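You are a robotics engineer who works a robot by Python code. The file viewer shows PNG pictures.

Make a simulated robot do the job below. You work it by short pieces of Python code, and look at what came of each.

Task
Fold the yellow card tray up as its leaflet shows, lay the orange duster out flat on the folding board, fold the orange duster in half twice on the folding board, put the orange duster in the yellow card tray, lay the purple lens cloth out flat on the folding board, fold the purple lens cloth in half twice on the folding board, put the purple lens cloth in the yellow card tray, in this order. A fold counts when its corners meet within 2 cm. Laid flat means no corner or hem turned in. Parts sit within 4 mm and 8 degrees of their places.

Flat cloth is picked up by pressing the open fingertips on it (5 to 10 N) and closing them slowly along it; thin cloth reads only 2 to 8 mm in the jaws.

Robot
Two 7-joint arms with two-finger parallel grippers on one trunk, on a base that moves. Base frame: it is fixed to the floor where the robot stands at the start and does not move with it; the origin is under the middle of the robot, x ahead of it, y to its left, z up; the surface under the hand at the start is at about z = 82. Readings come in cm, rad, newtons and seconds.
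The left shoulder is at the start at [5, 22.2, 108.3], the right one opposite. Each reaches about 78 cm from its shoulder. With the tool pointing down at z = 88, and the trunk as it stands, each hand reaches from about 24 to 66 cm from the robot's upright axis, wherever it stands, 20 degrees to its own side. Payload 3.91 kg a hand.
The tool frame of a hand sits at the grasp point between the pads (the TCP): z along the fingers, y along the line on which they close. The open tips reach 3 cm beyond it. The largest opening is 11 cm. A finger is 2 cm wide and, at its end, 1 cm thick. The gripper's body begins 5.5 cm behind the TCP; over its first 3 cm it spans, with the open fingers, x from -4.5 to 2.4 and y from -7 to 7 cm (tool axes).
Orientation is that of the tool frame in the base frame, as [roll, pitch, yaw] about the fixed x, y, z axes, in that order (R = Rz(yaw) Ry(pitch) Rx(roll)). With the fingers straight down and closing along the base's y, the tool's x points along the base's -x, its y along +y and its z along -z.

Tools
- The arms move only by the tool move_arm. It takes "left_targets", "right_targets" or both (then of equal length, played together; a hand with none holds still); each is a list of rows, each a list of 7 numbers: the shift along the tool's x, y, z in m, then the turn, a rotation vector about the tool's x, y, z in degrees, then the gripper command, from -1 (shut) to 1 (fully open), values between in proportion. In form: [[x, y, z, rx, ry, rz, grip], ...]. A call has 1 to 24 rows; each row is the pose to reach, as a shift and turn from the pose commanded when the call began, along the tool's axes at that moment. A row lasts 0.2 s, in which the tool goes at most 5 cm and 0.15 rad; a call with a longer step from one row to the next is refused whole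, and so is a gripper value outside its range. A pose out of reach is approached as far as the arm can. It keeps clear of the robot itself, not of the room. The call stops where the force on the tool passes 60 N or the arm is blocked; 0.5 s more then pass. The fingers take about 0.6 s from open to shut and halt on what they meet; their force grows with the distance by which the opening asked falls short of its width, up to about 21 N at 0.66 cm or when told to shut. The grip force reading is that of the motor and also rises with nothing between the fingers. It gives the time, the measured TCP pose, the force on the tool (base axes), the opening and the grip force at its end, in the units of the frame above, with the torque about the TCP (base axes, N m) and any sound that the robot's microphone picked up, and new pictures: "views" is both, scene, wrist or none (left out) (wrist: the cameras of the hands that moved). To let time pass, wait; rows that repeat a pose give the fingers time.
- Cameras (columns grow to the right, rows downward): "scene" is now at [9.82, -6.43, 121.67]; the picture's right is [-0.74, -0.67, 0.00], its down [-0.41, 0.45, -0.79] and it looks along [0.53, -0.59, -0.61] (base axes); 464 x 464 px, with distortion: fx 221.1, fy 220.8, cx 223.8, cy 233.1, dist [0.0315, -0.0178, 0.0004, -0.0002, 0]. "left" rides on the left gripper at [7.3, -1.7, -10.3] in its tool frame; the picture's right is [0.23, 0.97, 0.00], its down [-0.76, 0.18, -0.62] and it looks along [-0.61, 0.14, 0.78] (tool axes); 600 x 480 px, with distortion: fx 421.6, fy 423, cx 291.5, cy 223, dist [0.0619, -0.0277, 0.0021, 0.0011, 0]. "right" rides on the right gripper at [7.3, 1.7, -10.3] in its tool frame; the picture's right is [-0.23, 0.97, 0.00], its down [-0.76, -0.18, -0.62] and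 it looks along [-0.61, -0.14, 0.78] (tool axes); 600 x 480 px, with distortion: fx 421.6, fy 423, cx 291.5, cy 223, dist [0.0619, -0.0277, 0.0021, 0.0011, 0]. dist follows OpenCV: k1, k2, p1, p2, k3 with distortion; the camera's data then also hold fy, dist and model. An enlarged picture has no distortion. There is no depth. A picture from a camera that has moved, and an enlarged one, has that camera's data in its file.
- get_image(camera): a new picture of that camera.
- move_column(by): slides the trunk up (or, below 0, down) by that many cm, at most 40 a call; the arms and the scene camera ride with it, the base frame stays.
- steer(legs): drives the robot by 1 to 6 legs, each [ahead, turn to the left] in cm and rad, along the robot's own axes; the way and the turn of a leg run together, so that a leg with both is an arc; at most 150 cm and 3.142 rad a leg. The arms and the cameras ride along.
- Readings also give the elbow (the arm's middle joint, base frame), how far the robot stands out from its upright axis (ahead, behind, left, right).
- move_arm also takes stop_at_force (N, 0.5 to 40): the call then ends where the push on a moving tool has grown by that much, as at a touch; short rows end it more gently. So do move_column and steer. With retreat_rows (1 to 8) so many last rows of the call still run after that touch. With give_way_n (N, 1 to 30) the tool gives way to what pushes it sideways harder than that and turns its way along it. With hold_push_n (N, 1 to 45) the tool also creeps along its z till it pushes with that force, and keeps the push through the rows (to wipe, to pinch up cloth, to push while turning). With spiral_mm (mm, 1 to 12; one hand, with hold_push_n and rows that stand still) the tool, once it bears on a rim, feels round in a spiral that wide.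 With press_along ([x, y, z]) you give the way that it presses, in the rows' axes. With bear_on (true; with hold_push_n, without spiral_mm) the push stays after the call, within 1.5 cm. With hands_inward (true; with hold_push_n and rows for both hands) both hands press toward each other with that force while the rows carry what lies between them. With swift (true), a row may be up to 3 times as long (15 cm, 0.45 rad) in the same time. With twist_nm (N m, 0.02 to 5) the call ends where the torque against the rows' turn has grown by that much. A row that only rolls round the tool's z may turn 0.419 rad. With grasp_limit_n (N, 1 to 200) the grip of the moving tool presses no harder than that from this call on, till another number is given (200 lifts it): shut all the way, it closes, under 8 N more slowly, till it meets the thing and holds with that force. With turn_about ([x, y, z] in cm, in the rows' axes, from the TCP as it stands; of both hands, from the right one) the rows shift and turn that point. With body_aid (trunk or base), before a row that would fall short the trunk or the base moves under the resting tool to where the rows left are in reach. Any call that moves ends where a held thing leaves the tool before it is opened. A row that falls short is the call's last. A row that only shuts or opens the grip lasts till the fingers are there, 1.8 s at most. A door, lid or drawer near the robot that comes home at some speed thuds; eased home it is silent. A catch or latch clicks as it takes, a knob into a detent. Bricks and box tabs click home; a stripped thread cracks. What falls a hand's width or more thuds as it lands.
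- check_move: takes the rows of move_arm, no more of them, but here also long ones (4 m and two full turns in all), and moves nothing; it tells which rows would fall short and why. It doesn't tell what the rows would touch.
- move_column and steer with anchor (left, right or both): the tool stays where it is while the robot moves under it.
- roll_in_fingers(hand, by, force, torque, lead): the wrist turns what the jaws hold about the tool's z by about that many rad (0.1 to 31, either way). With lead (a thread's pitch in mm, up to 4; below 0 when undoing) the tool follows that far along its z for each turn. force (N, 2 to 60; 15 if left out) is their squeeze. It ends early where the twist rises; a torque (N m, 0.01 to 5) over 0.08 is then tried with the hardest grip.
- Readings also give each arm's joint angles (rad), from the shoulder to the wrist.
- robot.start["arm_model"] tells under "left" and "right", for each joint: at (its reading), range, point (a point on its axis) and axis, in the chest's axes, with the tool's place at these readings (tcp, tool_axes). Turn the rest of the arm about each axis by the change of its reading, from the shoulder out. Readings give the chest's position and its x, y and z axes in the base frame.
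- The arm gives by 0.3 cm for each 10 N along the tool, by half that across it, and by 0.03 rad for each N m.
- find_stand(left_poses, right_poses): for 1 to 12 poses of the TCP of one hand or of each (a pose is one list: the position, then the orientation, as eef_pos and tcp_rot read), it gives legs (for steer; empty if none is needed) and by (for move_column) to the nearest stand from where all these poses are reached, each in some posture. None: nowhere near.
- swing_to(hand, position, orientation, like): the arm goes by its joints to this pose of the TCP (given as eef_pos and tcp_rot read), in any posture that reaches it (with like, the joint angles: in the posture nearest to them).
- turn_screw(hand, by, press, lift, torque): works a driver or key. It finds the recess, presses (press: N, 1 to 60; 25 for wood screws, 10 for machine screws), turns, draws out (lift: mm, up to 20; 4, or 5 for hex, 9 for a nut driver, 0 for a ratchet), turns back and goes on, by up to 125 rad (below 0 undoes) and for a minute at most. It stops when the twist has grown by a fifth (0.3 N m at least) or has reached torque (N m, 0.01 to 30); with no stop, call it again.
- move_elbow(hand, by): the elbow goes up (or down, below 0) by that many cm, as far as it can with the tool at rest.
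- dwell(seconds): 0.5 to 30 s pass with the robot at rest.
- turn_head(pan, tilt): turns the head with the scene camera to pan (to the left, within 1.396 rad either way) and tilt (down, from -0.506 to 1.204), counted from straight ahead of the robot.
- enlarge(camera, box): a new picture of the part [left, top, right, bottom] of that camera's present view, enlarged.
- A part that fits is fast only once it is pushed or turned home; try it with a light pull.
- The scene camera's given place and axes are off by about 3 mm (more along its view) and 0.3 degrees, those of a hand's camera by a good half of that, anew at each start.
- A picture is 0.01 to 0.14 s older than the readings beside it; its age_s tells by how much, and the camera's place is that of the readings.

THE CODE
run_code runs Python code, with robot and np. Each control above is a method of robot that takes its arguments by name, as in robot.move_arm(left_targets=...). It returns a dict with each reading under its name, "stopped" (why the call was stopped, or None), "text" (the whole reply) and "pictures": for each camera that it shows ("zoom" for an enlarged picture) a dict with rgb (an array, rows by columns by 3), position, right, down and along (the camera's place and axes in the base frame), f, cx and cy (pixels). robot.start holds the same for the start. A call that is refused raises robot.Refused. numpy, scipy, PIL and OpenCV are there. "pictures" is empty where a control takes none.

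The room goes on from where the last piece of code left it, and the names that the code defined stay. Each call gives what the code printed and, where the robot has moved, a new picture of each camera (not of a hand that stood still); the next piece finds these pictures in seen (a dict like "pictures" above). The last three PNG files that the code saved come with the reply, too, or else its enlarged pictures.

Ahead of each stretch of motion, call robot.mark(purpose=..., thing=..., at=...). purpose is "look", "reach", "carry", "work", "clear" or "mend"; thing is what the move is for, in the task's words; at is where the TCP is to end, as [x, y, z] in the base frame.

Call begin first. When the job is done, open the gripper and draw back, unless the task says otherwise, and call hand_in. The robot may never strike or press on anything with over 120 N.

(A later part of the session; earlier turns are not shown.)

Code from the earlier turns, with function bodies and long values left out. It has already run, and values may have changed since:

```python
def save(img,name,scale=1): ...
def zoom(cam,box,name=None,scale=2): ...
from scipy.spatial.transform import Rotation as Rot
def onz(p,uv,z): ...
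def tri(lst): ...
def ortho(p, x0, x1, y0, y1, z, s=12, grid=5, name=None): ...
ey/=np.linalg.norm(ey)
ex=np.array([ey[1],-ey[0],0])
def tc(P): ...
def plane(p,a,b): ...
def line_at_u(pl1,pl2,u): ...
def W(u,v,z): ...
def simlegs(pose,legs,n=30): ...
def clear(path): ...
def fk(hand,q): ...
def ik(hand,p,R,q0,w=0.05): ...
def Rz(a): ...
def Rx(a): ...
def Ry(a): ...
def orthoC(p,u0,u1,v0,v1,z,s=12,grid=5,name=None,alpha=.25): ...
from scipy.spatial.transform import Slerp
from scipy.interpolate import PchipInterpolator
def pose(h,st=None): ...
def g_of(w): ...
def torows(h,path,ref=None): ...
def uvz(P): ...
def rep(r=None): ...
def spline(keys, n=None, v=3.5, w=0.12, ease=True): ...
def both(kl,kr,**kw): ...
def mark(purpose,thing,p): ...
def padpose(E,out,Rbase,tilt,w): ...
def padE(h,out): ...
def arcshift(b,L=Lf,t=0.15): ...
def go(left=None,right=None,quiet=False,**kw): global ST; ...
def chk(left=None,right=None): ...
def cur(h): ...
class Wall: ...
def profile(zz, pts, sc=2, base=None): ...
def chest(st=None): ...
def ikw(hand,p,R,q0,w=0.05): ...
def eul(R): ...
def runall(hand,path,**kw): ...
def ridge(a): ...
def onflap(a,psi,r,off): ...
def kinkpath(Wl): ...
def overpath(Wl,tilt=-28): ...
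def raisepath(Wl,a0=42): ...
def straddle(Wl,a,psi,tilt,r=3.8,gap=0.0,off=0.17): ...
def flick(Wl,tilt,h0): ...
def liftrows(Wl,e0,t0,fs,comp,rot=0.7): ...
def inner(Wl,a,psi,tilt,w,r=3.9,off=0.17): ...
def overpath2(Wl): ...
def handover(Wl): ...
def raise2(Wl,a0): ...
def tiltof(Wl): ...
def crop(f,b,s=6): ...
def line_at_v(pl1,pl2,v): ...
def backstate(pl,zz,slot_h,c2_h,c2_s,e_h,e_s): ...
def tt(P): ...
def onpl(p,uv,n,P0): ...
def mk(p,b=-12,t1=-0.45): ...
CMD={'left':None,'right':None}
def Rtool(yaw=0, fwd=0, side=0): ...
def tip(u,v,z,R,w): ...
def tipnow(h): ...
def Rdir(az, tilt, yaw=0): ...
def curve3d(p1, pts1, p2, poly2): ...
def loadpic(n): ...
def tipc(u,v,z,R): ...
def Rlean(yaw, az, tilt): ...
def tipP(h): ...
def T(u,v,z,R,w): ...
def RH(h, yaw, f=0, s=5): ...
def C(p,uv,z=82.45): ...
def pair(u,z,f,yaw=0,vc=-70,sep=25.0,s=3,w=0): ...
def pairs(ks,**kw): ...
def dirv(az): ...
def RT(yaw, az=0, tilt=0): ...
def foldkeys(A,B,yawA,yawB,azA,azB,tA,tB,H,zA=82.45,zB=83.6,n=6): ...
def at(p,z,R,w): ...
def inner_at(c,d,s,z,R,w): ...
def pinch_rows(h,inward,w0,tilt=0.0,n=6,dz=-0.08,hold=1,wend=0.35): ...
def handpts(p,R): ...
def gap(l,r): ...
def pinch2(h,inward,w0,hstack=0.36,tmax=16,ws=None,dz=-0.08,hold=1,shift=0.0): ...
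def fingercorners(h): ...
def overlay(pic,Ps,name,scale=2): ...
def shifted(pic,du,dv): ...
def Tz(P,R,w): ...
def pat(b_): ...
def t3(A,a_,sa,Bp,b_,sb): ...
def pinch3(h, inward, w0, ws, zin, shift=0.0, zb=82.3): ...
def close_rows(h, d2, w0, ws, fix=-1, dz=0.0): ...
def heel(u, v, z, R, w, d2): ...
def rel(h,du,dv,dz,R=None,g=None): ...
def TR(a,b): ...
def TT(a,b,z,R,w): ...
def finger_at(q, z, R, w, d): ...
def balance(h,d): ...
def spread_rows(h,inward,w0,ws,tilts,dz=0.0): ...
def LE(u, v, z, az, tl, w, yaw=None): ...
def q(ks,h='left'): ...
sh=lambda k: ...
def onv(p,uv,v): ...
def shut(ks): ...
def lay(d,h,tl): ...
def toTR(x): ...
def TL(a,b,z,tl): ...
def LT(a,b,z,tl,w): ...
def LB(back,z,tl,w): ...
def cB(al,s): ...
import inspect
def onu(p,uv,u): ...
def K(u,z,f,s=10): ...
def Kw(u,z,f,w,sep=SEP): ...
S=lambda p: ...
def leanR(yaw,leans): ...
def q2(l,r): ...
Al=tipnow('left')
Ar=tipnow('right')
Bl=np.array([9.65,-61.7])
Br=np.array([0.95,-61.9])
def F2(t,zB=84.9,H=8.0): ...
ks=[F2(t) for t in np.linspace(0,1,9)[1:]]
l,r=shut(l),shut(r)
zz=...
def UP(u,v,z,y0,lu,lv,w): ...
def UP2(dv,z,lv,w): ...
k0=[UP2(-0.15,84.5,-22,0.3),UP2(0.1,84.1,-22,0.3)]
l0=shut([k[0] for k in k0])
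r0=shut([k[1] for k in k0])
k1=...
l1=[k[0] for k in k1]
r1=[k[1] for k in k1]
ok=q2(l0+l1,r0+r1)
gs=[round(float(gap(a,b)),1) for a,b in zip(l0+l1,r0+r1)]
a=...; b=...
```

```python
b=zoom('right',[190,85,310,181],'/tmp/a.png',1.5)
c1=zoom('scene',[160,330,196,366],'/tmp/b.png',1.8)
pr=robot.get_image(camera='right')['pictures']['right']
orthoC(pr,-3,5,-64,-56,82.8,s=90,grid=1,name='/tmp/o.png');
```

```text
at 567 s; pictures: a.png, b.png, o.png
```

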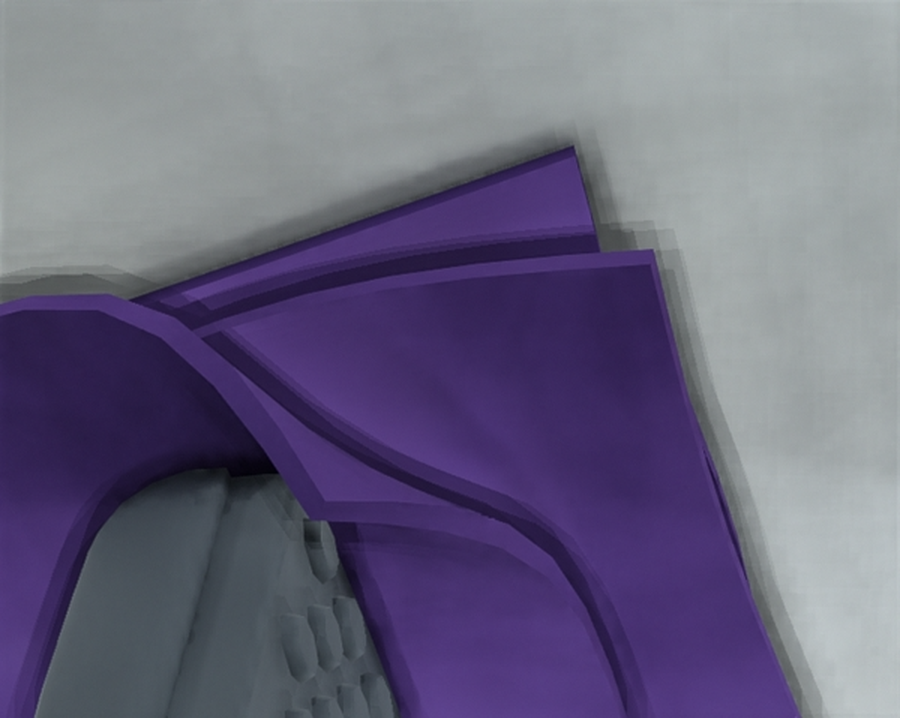

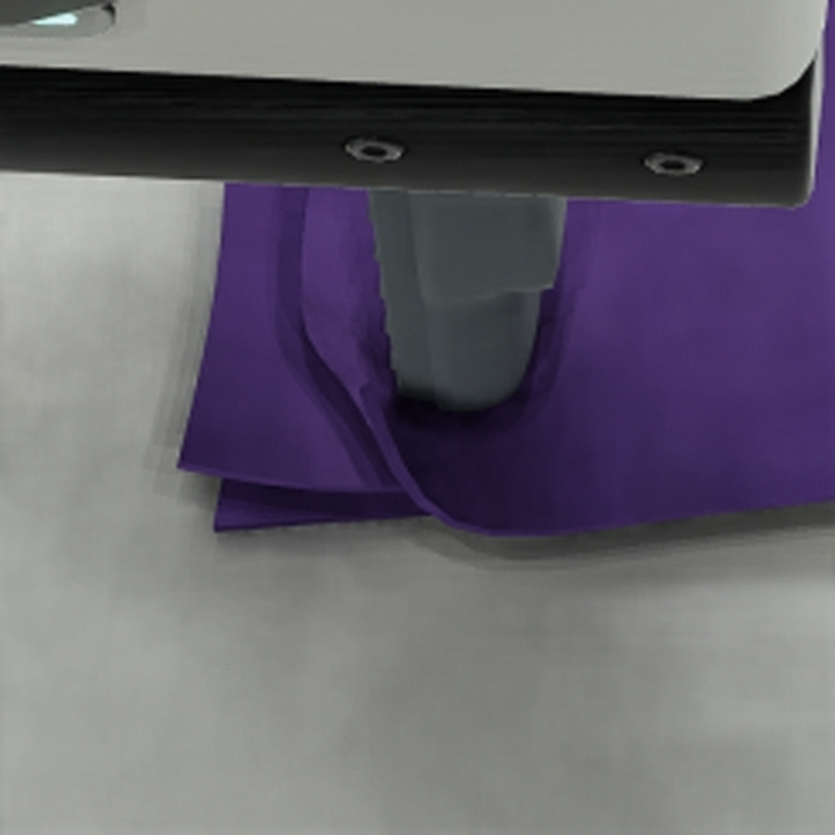

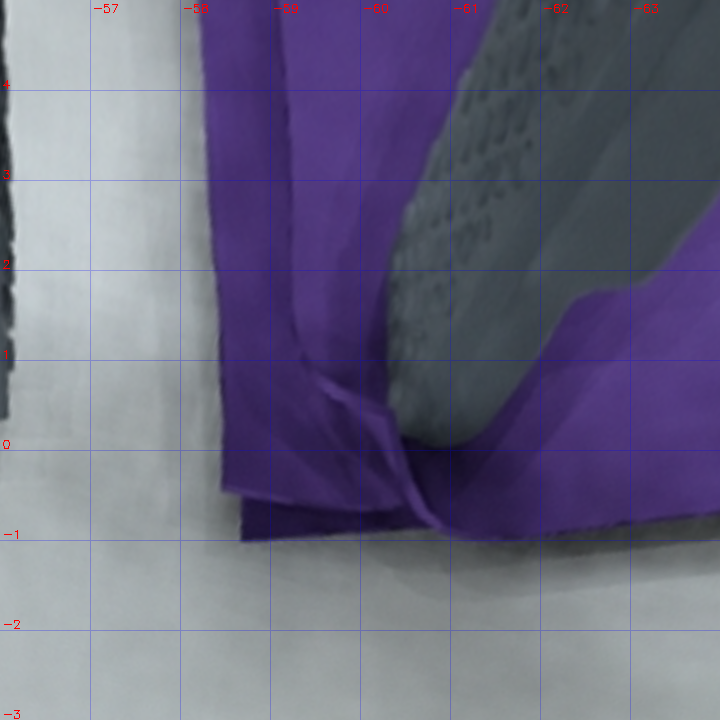

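```python
r=[rel('right',du,dv,dz) for du,dv,dz in [(0,0,0.7),(-0.45,0.25,0.75),(-0.85,0.5,0.55),(-1.15,0.7,0.3),(-1.3,0.8,0.0),(-1.3,0.8,-0.2)]]
l=[rel('left',0,0,dz) for dz in (-0.1,-0.2,-0.25,-0.25,-0.25,-0.25)]
ok=q2(l,r); print(ok)
if ok=='OK':
    go(l,r)
    b=zoom('right',[150,70,350,230],'/tmp/a.png',1.3)
    print(tipnow('left'),tipnow('right'))
```

```text
OK
t 568.6 stopped None
  left uvz [ 10.83 -58.06  86.05] rot [ -33.3    8.8 -176.2] F [0.5 0.5 4.8] T [-0.09  0.04 -0.03] open 3.75 gf 0.0
  right uvz [ -0.45 -57.58  86.04] rot [ 5.6 -2.1  0. ] F [ 0.8 -0.3  3.3] T [-0.12 -0.06 -0.02] open 3.86 gf 0.1
   ["left joints allow a turn about the tool's z of: [4.014, -1.92]", "right joints allow a turn about the tool's z of: [4.712, -1.745]"]
[  9.74 -57.78  83.27] [ -0.34 -57.28  83.06]
at 569 s; pictures: scene, right, a.png
```

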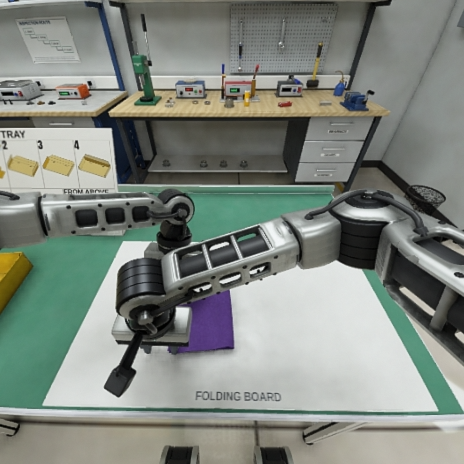

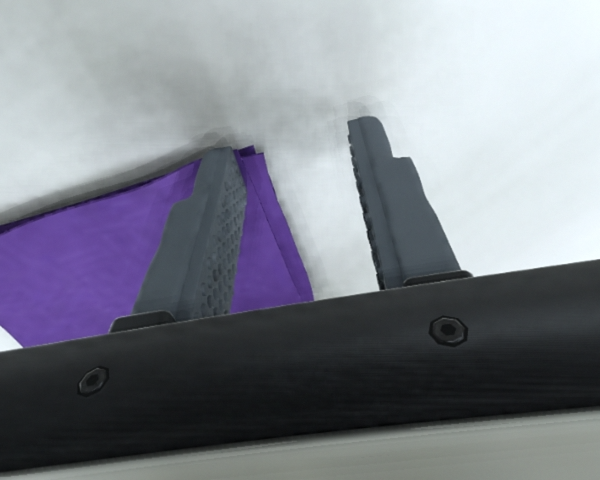

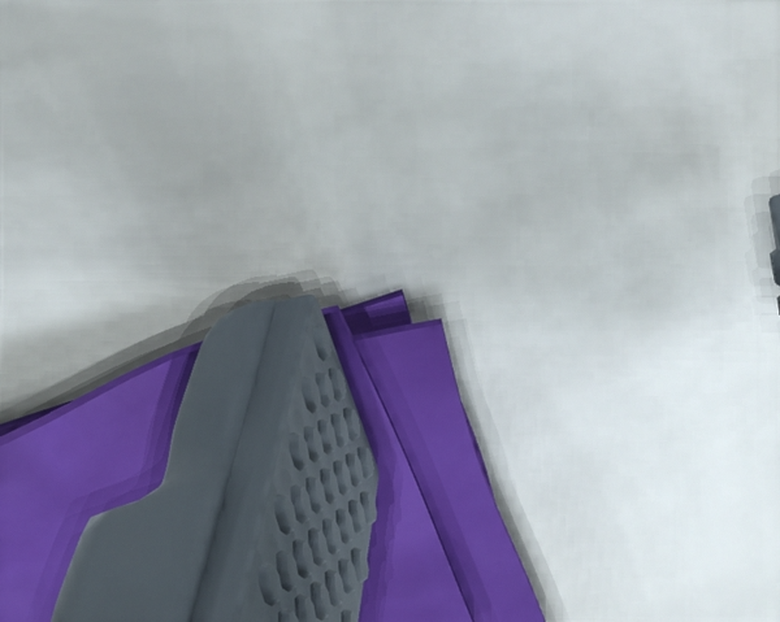

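```python
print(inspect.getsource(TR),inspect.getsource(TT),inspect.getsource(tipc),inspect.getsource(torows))
for ab in [(0,-16.4),(19,-16.4),(0,17.2),(19,17.2),(2,-14),(0,0)]: print(ab,np.round(TR(*ab),1))
def sh(k,du): return (k[0]+du*np.r_[ex[:2],0],k[1],k[2])
for back in (8,10,12,14):
    res=[]
    for v in (-58,-62,-66):
        ks=[sh(LE(u,v,z+.25,-7,45,w,83),back) for u,z,w in [(-15.8,81.2,7),(-14,79.6,8.5),(-12.2,78.8,8.6),(-10.6,83.5,0)]]
        res.append([q([k],'left')[:2] for k in ks])
    print(back,res)
for back in (0,8,10,12,14):
    res=[]
    for (a,b,z) in [(12.5,-3.5,98),(8,-8,90),(4,-12,83.6),(1.8,-14.2,84)]:
        p=TR(a,b); res.append(q([sh(T(p[0],p[1],z,RT(139.5,49.5,44),0),back)],'left')[:2])
    print(back,res)
```

```text
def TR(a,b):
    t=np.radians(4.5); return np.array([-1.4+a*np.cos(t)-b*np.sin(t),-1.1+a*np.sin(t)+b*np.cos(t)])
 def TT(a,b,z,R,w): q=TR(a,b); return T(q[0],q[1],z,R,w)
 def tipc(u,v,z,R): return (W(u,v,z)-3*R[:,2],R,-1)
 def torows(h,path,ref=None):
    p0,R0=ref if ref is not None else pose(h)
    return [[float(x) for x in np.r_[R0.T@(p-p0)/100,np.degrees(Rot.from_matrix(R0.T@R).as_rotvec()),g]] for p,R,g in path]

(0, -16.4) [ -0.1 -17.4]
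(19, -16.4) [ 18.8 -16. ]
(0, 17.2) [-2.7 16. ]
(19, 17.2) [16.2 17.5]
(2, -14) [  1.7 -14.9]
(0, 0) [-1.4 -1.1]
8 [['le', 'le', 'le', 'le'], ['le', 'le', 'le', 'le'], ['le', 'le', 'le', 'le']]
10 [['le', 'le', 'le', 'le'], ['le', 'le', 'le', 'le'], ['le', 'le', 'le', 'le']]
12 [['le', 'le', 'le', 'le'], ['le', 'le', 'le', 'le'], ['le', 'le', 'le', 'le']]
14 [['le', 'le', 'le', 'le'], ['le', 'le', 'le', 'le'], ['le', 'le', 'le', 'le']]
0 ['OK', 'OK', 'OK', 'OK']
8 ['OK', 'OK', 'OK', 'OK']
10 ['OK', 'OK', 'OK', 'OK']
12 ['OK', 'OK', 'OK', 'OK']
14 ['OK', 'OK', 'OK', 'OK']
at 569 s; pictures: scene
```

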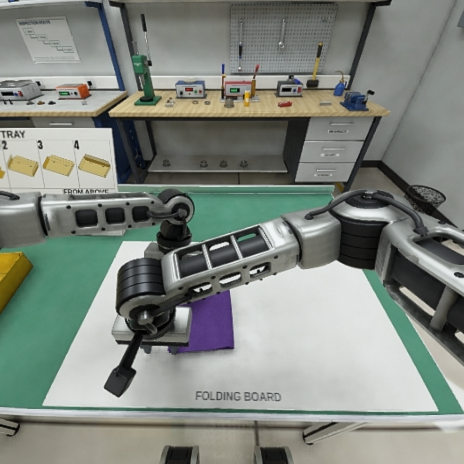

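```python
kl=[cur('left'),rel('left',0.5,0,2.5),T(13,-56,91,leanR(165,[(180,15)]),4.5),T(12,-57,95,leanR(115,[(180,6)]),5.2),T(9,-62,94,RT(55),5.6)]
kr=[cur('right'),rel('right',0,0,2.5),T(-1,-68,93,RT(-3),3.8),T(0,-87,99,RT(-8),3.8),T(2,-98,101,RT(-10),3.8)]
# common timing for both hands
def timed(keys,ts,n):
    P=np.array([k[0] for k in keys]);Rs=Rot.from_matrix([k[1] for k in keys]);G=np.array([k[2] for k in keys],float)
    t=np.arange(1,n+1)/n*ts[-1]
    Pp=PchipInterpolator(ts,P)(t); Rr=Slerp(ts,Rs)(t); Gg=np.interp(t,ts,G)
    return [(Pp[i],Rr[i].as_matrix(),Gg[i]) for i in range(n)]
l=timed(kl,[0,2,5,12,21],21); r=timed(kr,[0,2,6,12,21],21)
def steps(ks,h):
    ks=[cur(h)]+ks
    return round(max(np.linalg.norm(ks[i+1][0]-ks[i][0]) for i in range(len(ks)-1)),2),round(max(Rot.from_matrix(ks[i+1][1]@ks[i][1].T).magnitude() for i in range(len(ks)-1)),3)
print(steps(l,'left'),steps(r,'right'))
ok=q2(l,r); gs=[round(float(gap(a,b)),1) for a,b in zip(l,r)]; print(ok,gs)
if ok=='OK' and min(gs)>3 and steps(l,'left')[1]<0.15 and steps(r,'right')[0]<5:
    mark('clear','purple lens cloth',l[-1][0])
    go(l,r)
    zz=zoom('scene',[150,270,270,380],None)
    orthoC(shifted(zz,0,0.42),-4,16,-76,-56,82.9,s=40,name='/tmp/o.png')
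    c1=zoom('scene',[160,330,196,366],'/tmp/b.png',1.6)
```

```text
(np.float64(2.47), 0.127) (np.float64(3.97), 0.031)
OK [5.2, 5.6, 5.9, 6.6, 7.6, 7.7, 8.2, 9.8, 12.2, 14.2, 16.6, 16.6, 16.8, 17.3, 18.1, 19.2, 20.2, 20.6, 20.2, 19.8, 19.3]
t 573.3 stopped None
  left uvz [  9.   -62.02  96.7 ] rot [ 0.3  0.2 55.3] F [ 0.7 -0.   0.2] T [ 0.02  0.   -0.02] open 5.58 gf 0.0
  right uvz [  1.94 -98.05 103.76] rot [ -0.3  -0.1 -10.1] F [-0.2  0.3 -0.3] T [ 0.01 -0.03  0.02] open 3.86 gf 0.0
   ["left joints allow a turn about the tool's z of: [2.094, -3.665]", "right joints allow a turn about the tool's z of: [4.887, -1.047]"]
at 573 s; pictures: scene, right, left, o.png, b.png
```

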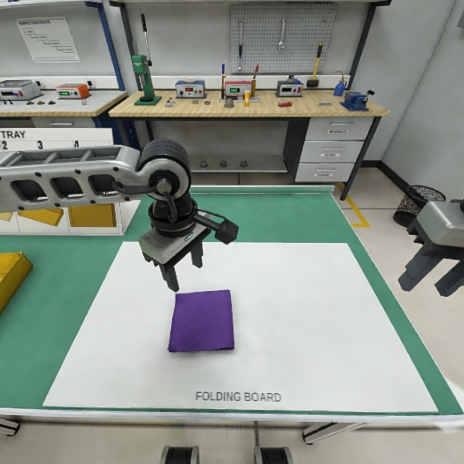

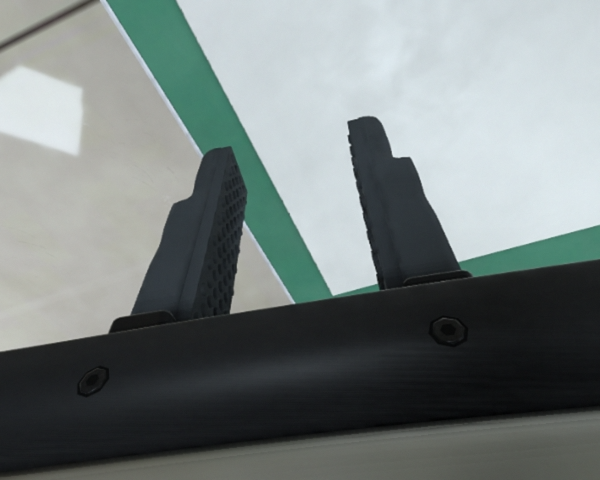

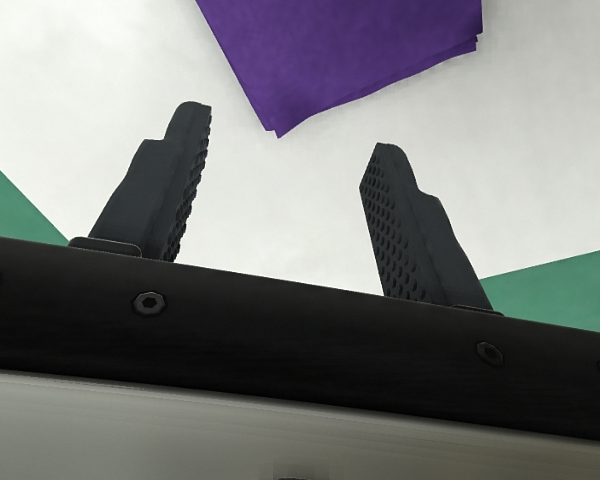

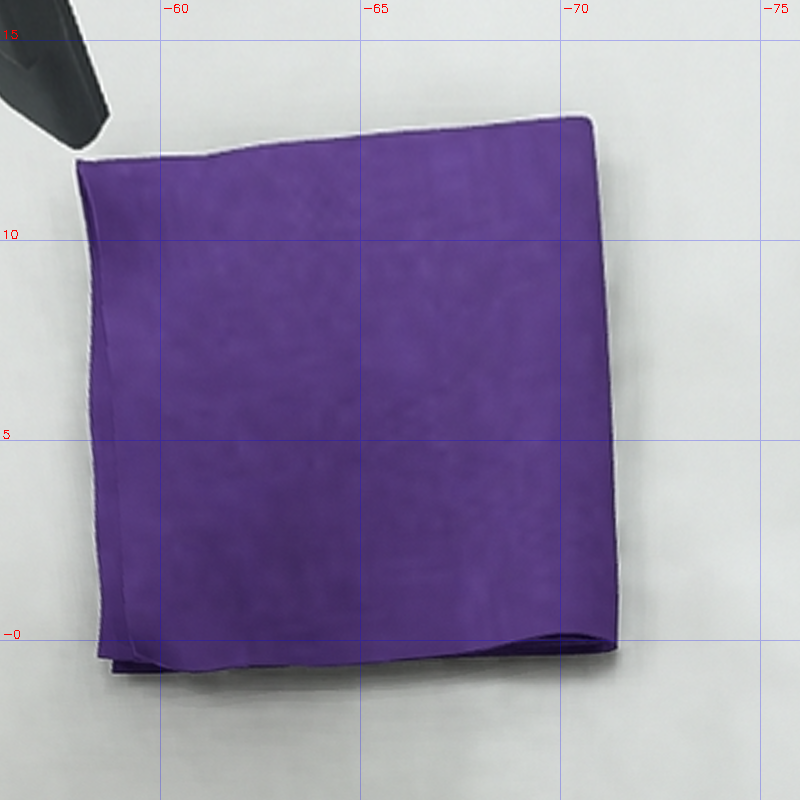

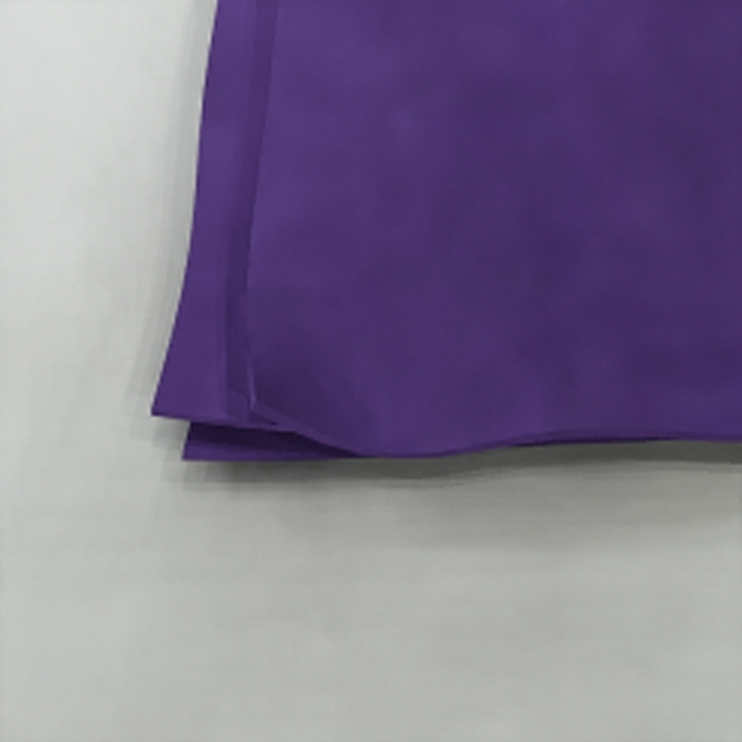

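```python
a=zoom('left',[420,0,520,80],'/tmp/a.png',1.5)
c1=zoom('scene',[160,338,184,362],'/tmp/b.png',1.8)
b=zoom('left',[230,80,330,160],'/tmp/c.png',1)
```

```text
at 573 s; pictures: a.png, b.png, c.png
```

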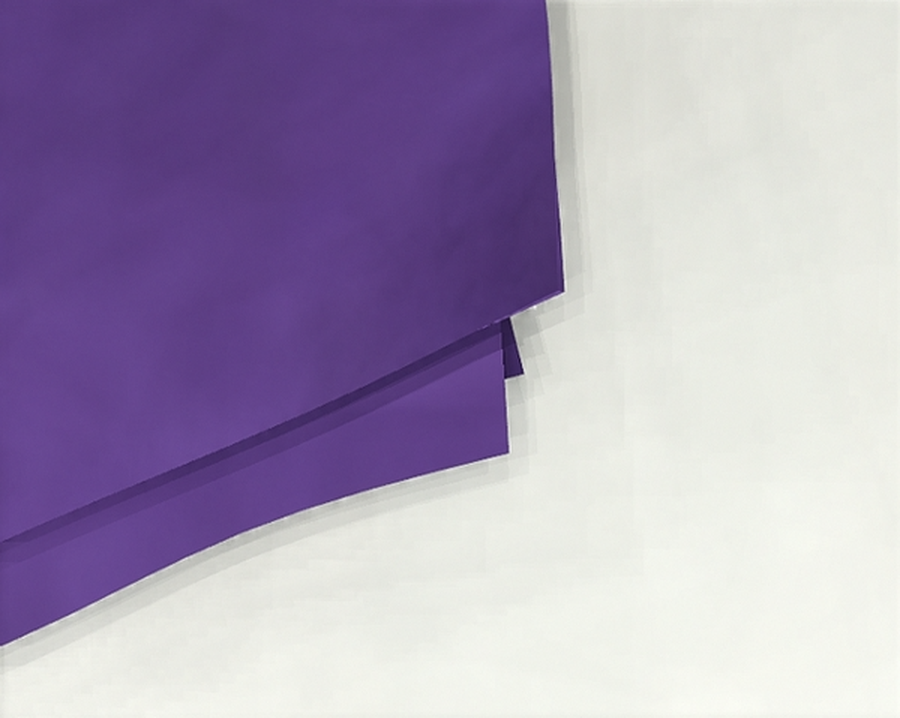

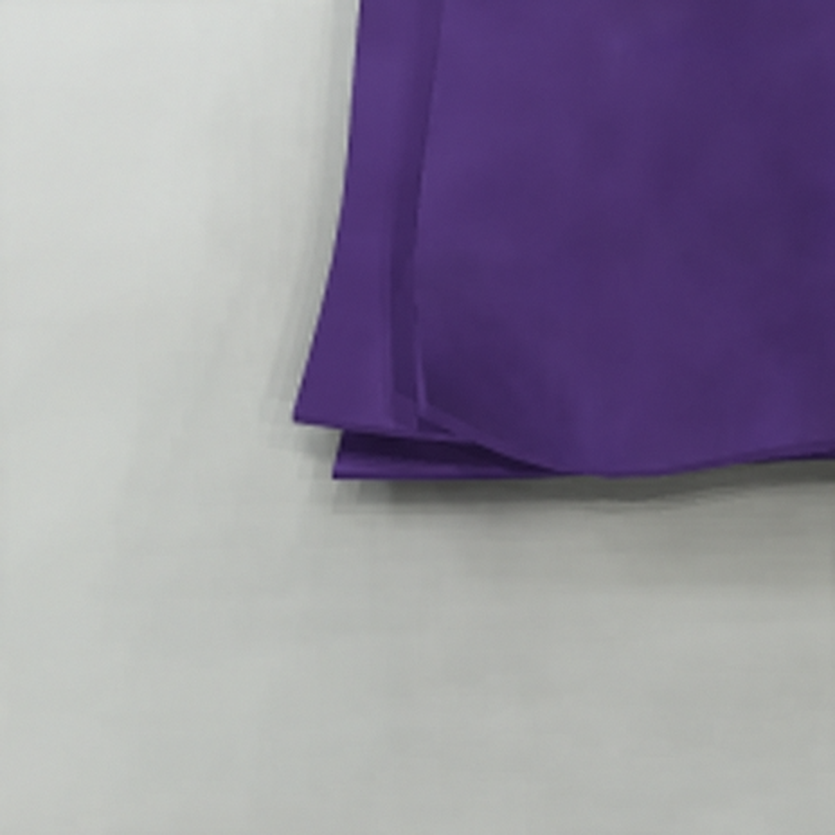

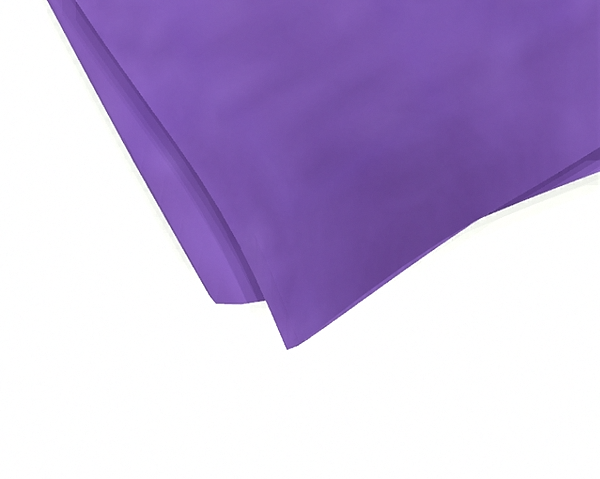

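```python
P4=t3(S(c1),(421,412),1.8,a,(564,292),1.5); P3=t3(S(c1),(294,420),1.8,a,(508,453),1.5); P1=t3(S(c1),(333,477),1.8,a,(523,374),1.5)
print(P1,P3,P4); print([np.linalg.norm(x[0]-y[0]).round(2) for x,y in ((P1,P3),(P1,P4),(P3,P4))])
for back in (8,10,12,14,16):
    res=[]
    for v in (-58,-62,-66,-70):
        ks=[sh(LE(u,v,z+.25,-7,45,w,83),back) for u,z,w in [(-15.8,81.2,7),(-14,79.6,8.5),(-12.2,78.8,8.6),(-10.6,83.5,0)]]
        res.append(''.join(q([k],'left')[0] for k in ks))
    print(back,res)
print(robot.check_move(left_targets=torows('left',[sh(LE(-15.8,-62,81.45,-7,45,7,83),14)],CMD['left']))['text'])
```

```text
(array([ -0.79, -58.84,  82.71]), 0.06) (array([ -0.54, -58.57,  83.11]), 0.06) (array([ -0.74, -59.67,  83.83]), 0.07)
[np.float64(0.54), np.float64(1.39), np.float64(1.33)]
8 ['llll', 'llll', 'llll', 'llll']
10 ['llll', 'llOl', 'llOl', 'llOl']
12 ['llll', 'lOOO', 'lOOO', 'lOOO']
14 ['llll', 'OOOO', 'OOOO', 'OOOO']
16 ['llll', 'OOOO', 'OOOO', 'OOOO']
every row is in reach
at 573 s; pictures: scene
```

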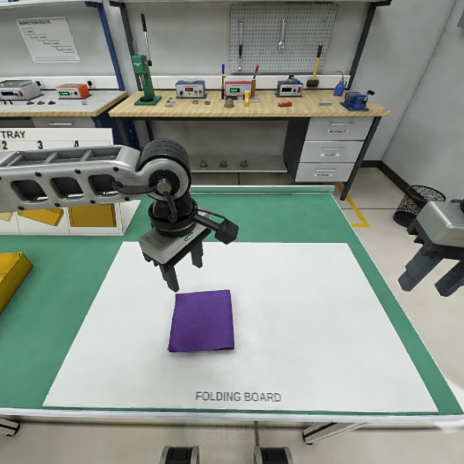

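```python
mark('reach','folded purple lens cloth',pose('left')[0])
ST=robot.steer(legs=[[-14,0]],anchor='left'); CMD['left']=CMD['right']=None
print(ST['stopped'],ST['robot x, y, heading'] if 'robot x, y, heading' in ST else '',tipnow('left'),tipnow('right'))
print(ST['text'][-700:])
zz=zoom('scene',[150,220,290,360],None)
orthoC(shifted(zz,0,0.42),-12,16,-80,-52,82.9,s=30,name='/tmp/o.png');
```

```text
None [-14.78, -85.19, -0.22] [  8.8  -61.95  93.84] [-12.31 -98.1  100.79]
rce: 0.0
left_joint angles: [1.546, 0.337, -1.553, 1.293, -1.592, 1.578, -1.22]
left_elbow: [24.45, -63.43, 115.68]
right_eef_pos: [8.77, -119.7, 103.79]
right_tcp_rot: [-3.138, 0.005, 2.741]
right_wrist_force: [0.0, 0.1, -0.2]
right_torque: [0.02, 0.0, 0.01]
right_opening: 3.86
right_finger_force: 0.1
right_joint angles: [1.627, 1.342, -1.368, 2.318, -1.391, 1.751, -1.972]
right_elbow: [-12.97, -137.74, 117.43]
trunk travel left (down, up): [-40.6, 7.7]
robot x, y, heading: [-14.78, -85.19, -0.22]
stands out: [57.9, 29.3, 36.4, 57.1]
chest position: [-14.94, -85.38, 116.46]
chest axes: [[0.9752, -0.2214, -0.0003], [0.2214, 0.9752, 0.0], [0.0003, -0.0001, 1.0]]
head pan, tilt: [0.002, 0.749]
at 577 s; pictures: scene, right, o.png
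```

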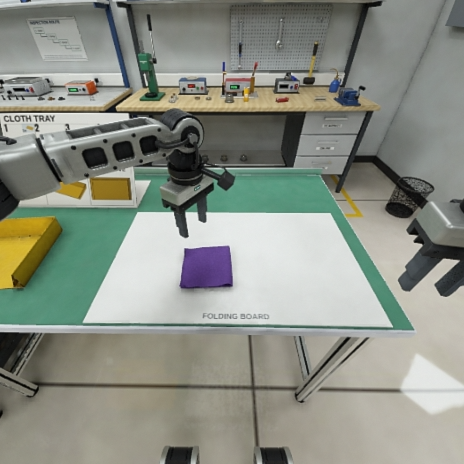

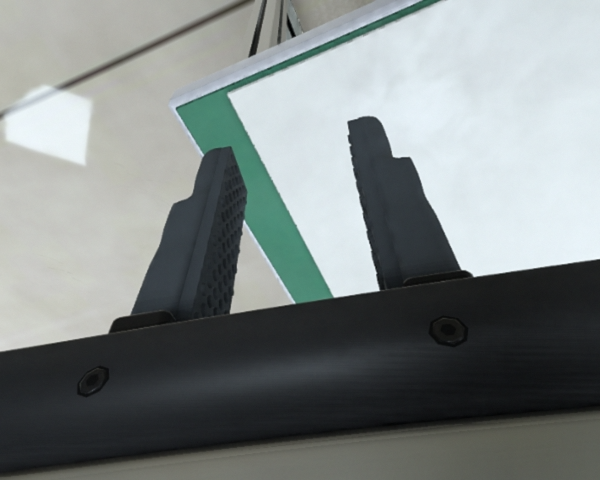

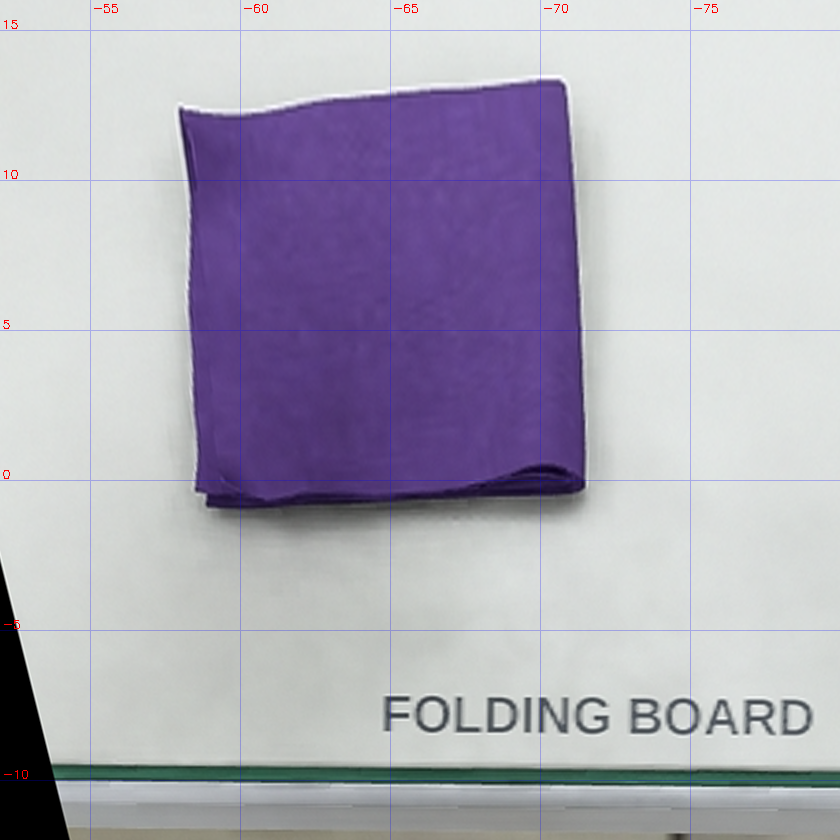

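```python
tipP=np.array([-0.7,-58.9]); azD=-42.5; dD=dirv(azD); pc=tipP+7.9*dD; R=RT(azD+90)
l=spline([cur('left'),at(pc+np.array([0.8,0.4]),87,RT(49),5.6),at(pc,83.2,R,5.6)],v=2.8)
ok=q(l,'left'); print(len(l),ok)
if ok=='OK':
    mark('reach','folded purple lens cloth',l[-1][0])
    go(l,None); go([cur('left')]*3,None,hold_push_n=5)
    print(balance('left',dD),tipnow('left'))
    z0=zoom('scene',[170,270,200,300]); w0p=robot.get_image(camera='left')['pictures']['left']
    mark('carry','slide the folded purple lens cloth to the bench edge',W(-5,-66,86))
    l=[rel('left',-0.75*s,0.35*s,0) for s in (0.6,1.5,2.6,3.4)]
    go(l,None,hold_push_n=5)
    z1=zoom('scene',[168,276,198,306]); w1p=robot.get_image(camera='left')['pictures']['left']
    save(np.hstack([z0['rgb'],z1['rgb']]),'/tmp/a.png',1.3); save(np.hstack([w0p['rgb'],w1p['rgb']]),'/tmp/b.png')
    print(tipnow('left'))
```

```text
6 OK
t 579.1 stopped None
  left uvz [  5.22 -64.11  86.05] rot [ 0.2 -0.3 47.6] F [0.4 0.1 0.1] T [ 0.01 -0.01 -0.01] open 5.58 gf 0.0
  right uvz [-12.36 -98.08 103.8 ] rot [-0.2 -0.3 -9.9] F [0.8 0.2 0.5] T [0.03 0.01 0.  ] open 3.86 gf 0.2
   ["left joints allow a turn about the tool's z of: [1.745, -4.712]"]
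t 579.9 stopped None
  left uvz [  5.21 -64.19  85.68] rot [ 0.2 -0.3 47.6] F [-0.7  0.7  4. ] T [0.1  0.13 0.  ] open 5.59 gf 0.2
  right uvz [-12.38 -98.08 103.82] rot [-0.2 -0.3 -9.9] F [-0.7  0.4 -0.3] T [ 0.   -0.02  0.03] open 3.86 gf 0.0
   ["left joints allow a turn about the tool's z of: [1.745, -4.712]"]
(-3.39, -0.25) [  5.22 -64.18  82.68]
t 581.2 stopped None
  left uvz [  2.64 -63.07  85.77] rot [ 0.1 -0.3 47.6] F [ 1.3 -1.5  5. ] T [0.1  0.1  0.01] open 5.56 gf 0.0
  right uvz [-12.37 -98.1  103.8 ] rot [-0.2 -0.3 -9.9] F [ 0.1 -0.5  0.2] T [0.02 0.   0.04] open 3.86 gf 0.1
   ["left joints allow a turn about the tool's z of: [1.745, -4.538]"]
[  2.65 -63.06  82.77]
at 581 s; pictures: scene, left, a.png, b.png
```

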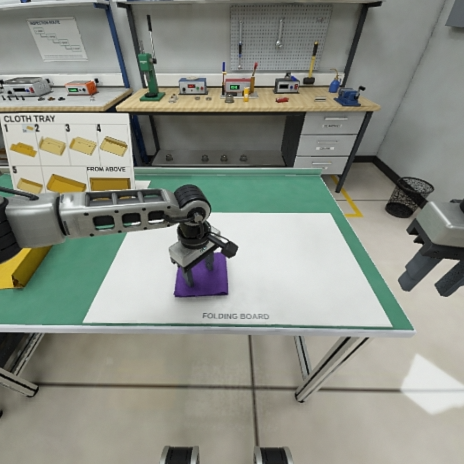

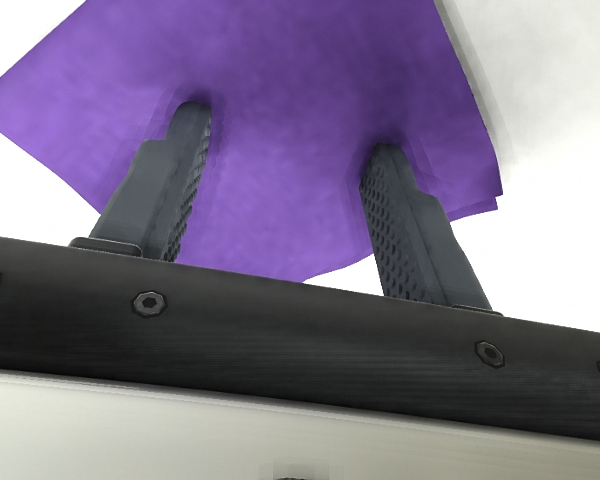

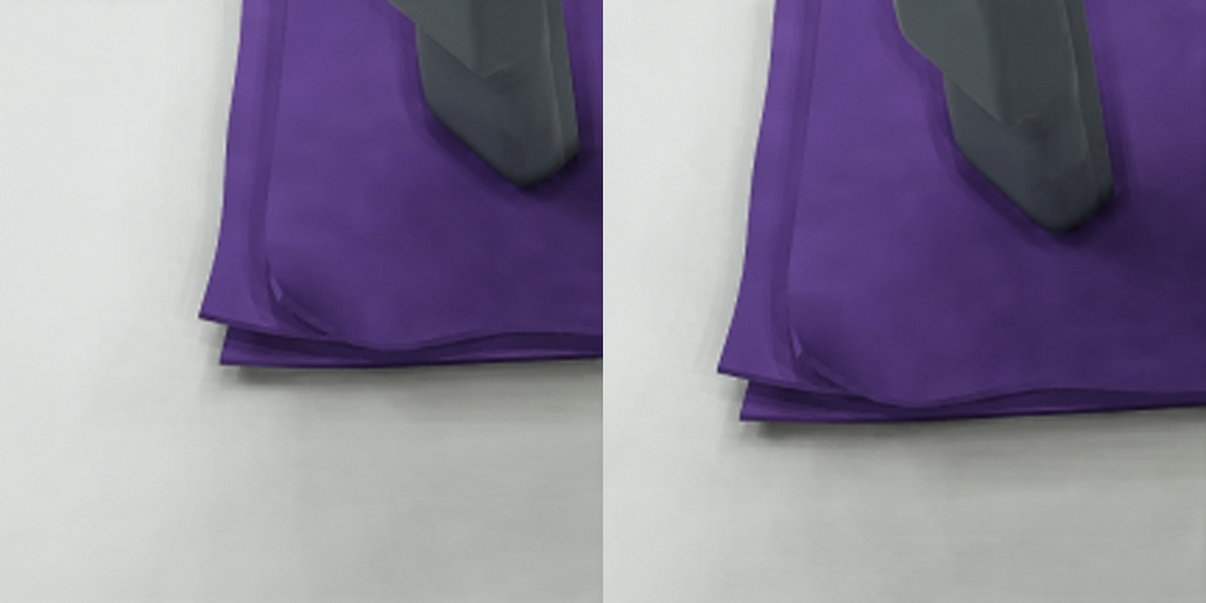

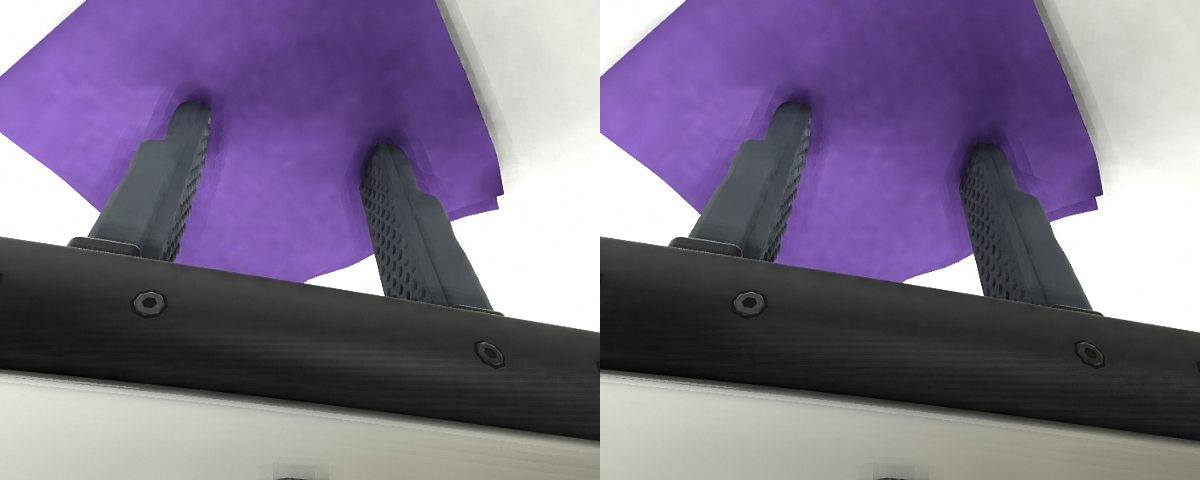

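```python
p=tipnow('left'); z=p[2]
pcE=np.array([-13.0,-64.0])+7.9*dirv(-7)
ks=[cur('left'),at(p[:2]+np.array([-0.8,0.1]),z,RT(48.5,138.5,1.1),5.6),at((p[:2]+pcE)/2+np.array([0,0.3]),z,RT(66,156,1.1),5.6),at(pcE,z,RT(83,173,1.1),5.6)]
l=spline(ks,v=1.3,w=0.07)
ok=q(l,'left'); print(len(l),ok)
if ok=='OK':
    mark('carry','slide the folded purple lens cloth to the bench edge',l[-1][0])
    go(l,None,hold_push_n=5)
    print(balance('left',dirv(-7)),tipnow('left'))
    z1=zoom('scene',[165,280,245,360],'/tmp/a.png',1.8)
```

```text
13 OK
t 584.3 stopped None
  left uvz [ -5.15 -64.89  85.63] rot [ 0.4  0.7 83.1] F [0.7 1.5 3.8] T [ 0.04 -0.06 -0.04] open 5.59 gf 0.3
  right uvz [-12.37 -98.08 103.81] rot [-0.2 -0.3 -9.9] F [-0.7  1.1 -0.6] T [-0.05  0.01 -0.02] open 3.86 gf 0.0
   ["left joints allow a turn about the tool's z of: [2.618, -3.665]"]
(1.16, -0.11) [ -5.19 -64.9   82.63]
at 584 s; pictures: scene, left, a.png
```

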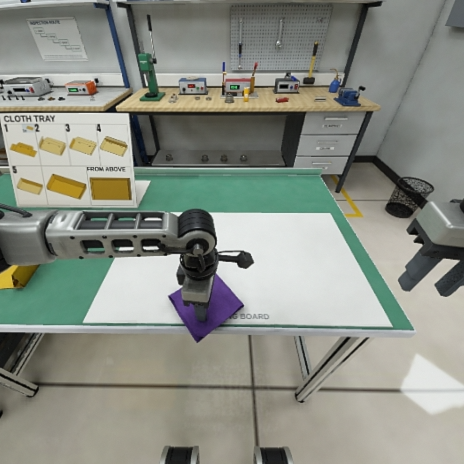

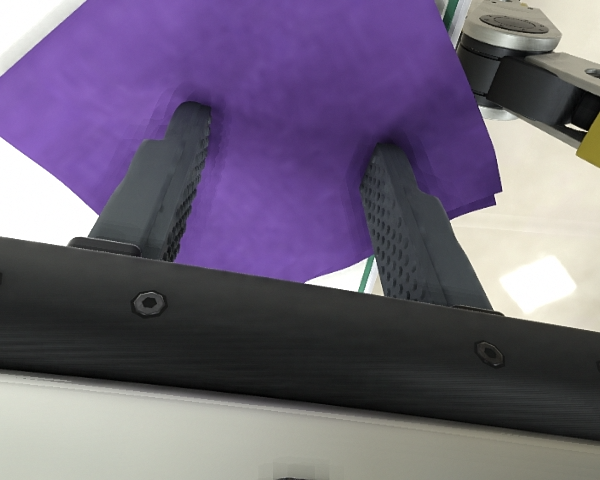

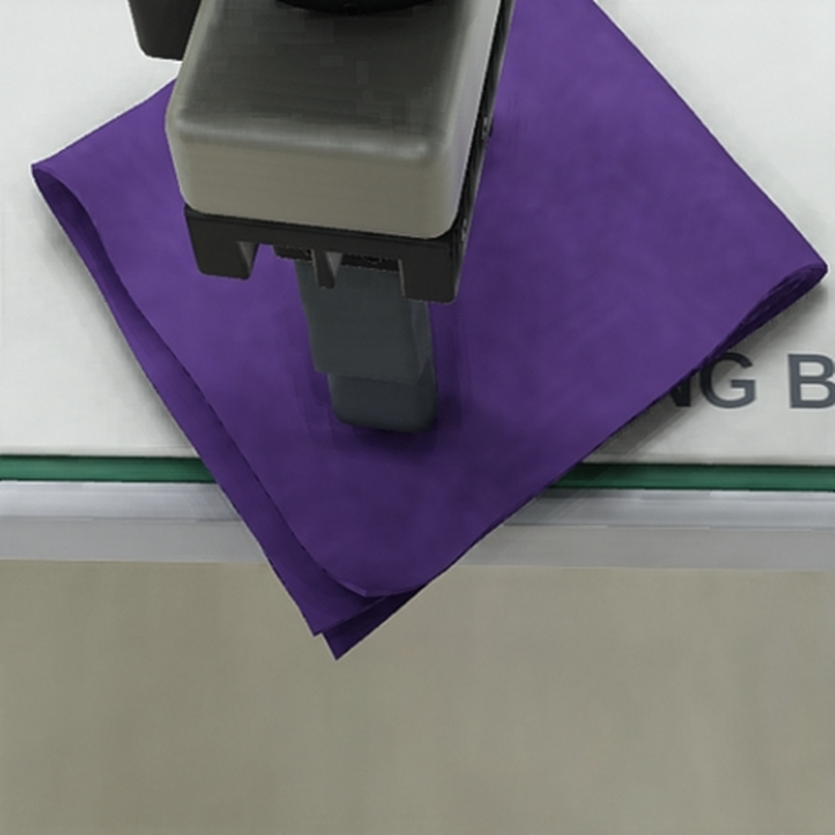

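```python
a=zoom('left',[440,150,540,230],'/tmp/a.png',1.5)
c1=zoom('scene',[186,326,210,350],'/tmp/b.png',1.8)
for px in [(100,457),(700,465)]: print('board edge',C(S(z1),(px[0]/1.8,px[1]/1.8),82.3))
for px in [(100,480),(700,491)]: print('mat edge',C(S(z1),(px[0]/1.8,px[1]/1.8),82.0))
for px in [(100,517),(700,527),(100,560),(700,569)]: print('face',onu(S(z1),(px[0]/1.8,px[1]/1.8),-9.9))
```

```text
board edge [ -9.31 -58.82  82.3 ]
board edge [ -9.42 -71.15  82.3 ]
mat edge [ -9.65 -58.83  82.  ]
mat edge [ -9.82 -71.15  82.  ]
face [ -9.9  -58.69  80.82]
face [ -9.9  -71.18  80.49]
face [ -9.9  -58.38  78.71]
face [ -9.9  -71.24  78.42]
at 584 s; pictures: a.png, b.png
```

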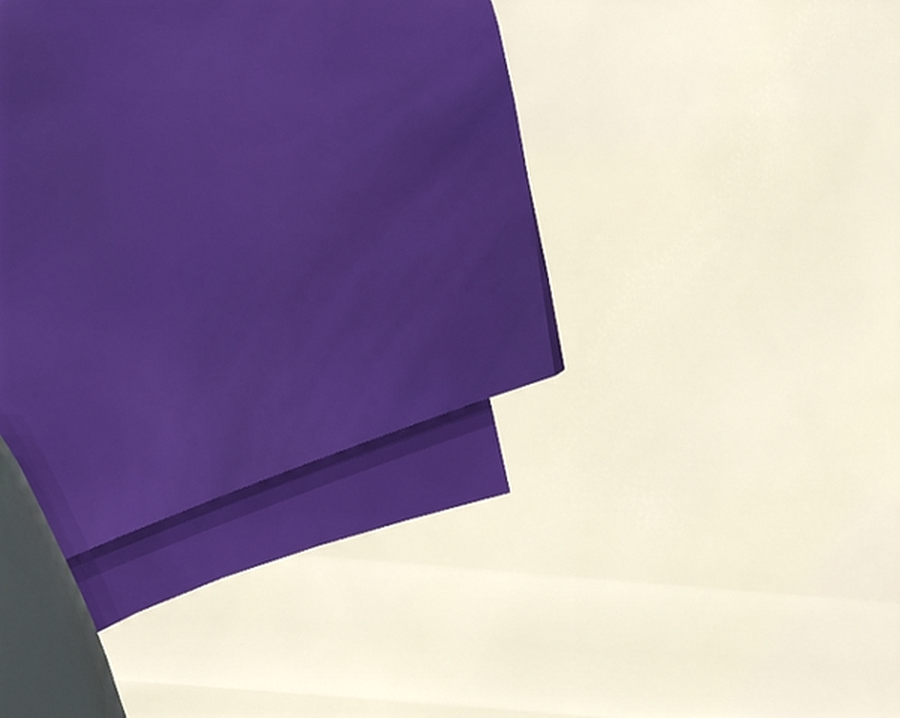

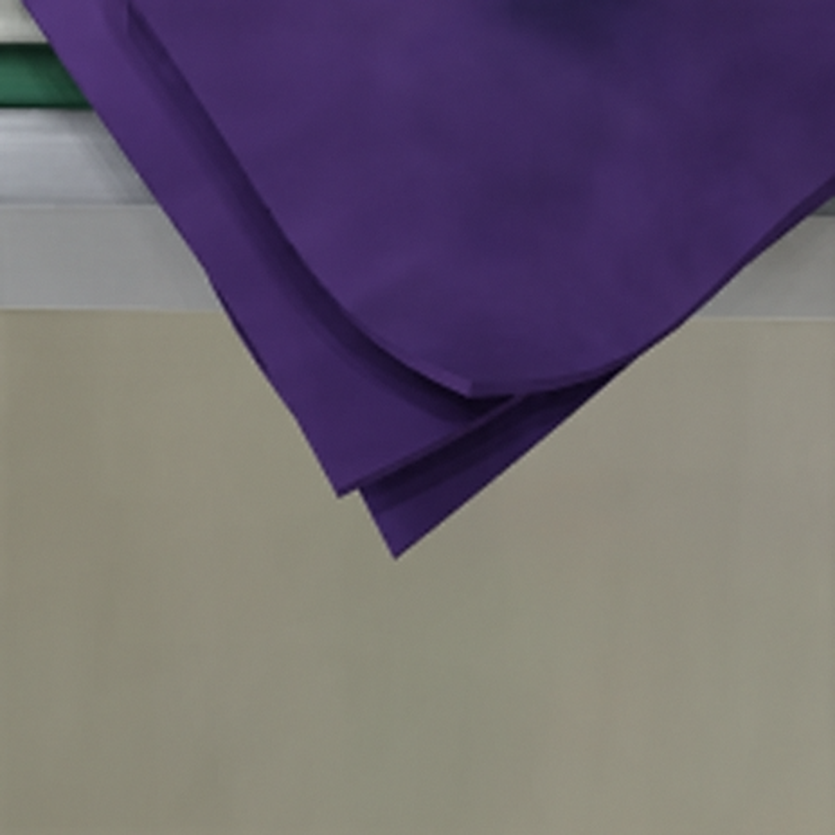

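```python
P4=t3(S(c1),(470,385),1.8,a,(560,372),1.5); P3=t3(S(c1),(338,494),1.8,a,(510,492),1.5); print(P3,P4,[C(S(c1),(396/1.8,557/1.8),z_) for z_ in (81.5,82,82.5)])
def vline(u): return -63.85-(u+13.2)*np.tan(np.radians(7))
def LEk(u,z,w,tl=45): return LE(u,vline(u),z+0.25,-7,tl,w,83)
p=tipnow('left')
k_up=[rel('left',-0.35,0.04,0),rel('left',-0.35,0.04,2.2,R=RT(83)),T(-9.5,-64.3,88.5,RT(83,-7,20),6.4),LEk(-16.0,84.0,7.2,40),LEk(-15.6,81.6,7.8),LEk(-14,80.3,8.0),LEk(-12.3,79.7,8.0)]
l=[k_up[0]]+spline(k_up,v=2.4,w=0.11)
print(len(l),q(l,'left'))
for k in l:
    y=k[1][:,1]*np.sign(k[1][:,1]@ex); w=(k[2]+1)/2*11; t=k[0]+3*k[1][:,2]
    print(uvz(t-y*w/2),uvz(t+y*w/2))
```

```text
(array([-13.14, -63.65,  83.13]), 0.02) (array([-12.62, -64.67,  83.83]), 0.0) [array([-12.98, -63.96,  81.5 ]), array([-13.17, -64.02,  82.  ]), array([-13.36, -64.08,  82.5 ])]
14 OK
[ -8.32 -64.52  82.67] [ -2.76 -65.19  82.6 ]
[ -8.3  -64.51  83.94] [ -2.74 -65.19  83.91]
[ -8.28 -64.51  85.08] [ -2.67 -65.2   85.2 ]
[ -8.81 -64.43  86.01] [ -3.05 -65.14  86.6 ]
[-10.08 -64.26  86.87] [ -4.19 -64.98  88.02]
[-11.65 -64.04  87.4 ] [ -5.69 -64.78  89.17]
[-12.94 -63.88  87.28] [ -6.98 -64.61  89.73]
[-14.39 -63.7   86.63] [ -8.5  -64.42  89.78]
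[-15.62 -63.55  85.63] [ -9.88 -64.25  89.48]
[-16.04 -63.5   84.44] [-10.52 -64.18  88.97]
[-15.73 -63.54  82.39] [-10.25 -64.21  87.69]
[-14.8  -63.65  81.  ] [ -9.24 -64.34  86.6 ]
[-13.43 -63.82  80.3 ] [ -7.81 -64.51  85.95]
[-12.3  -63.96  79.95] [ -6.69 -64.65  85.61]
at 584 s; pictures: scene
```

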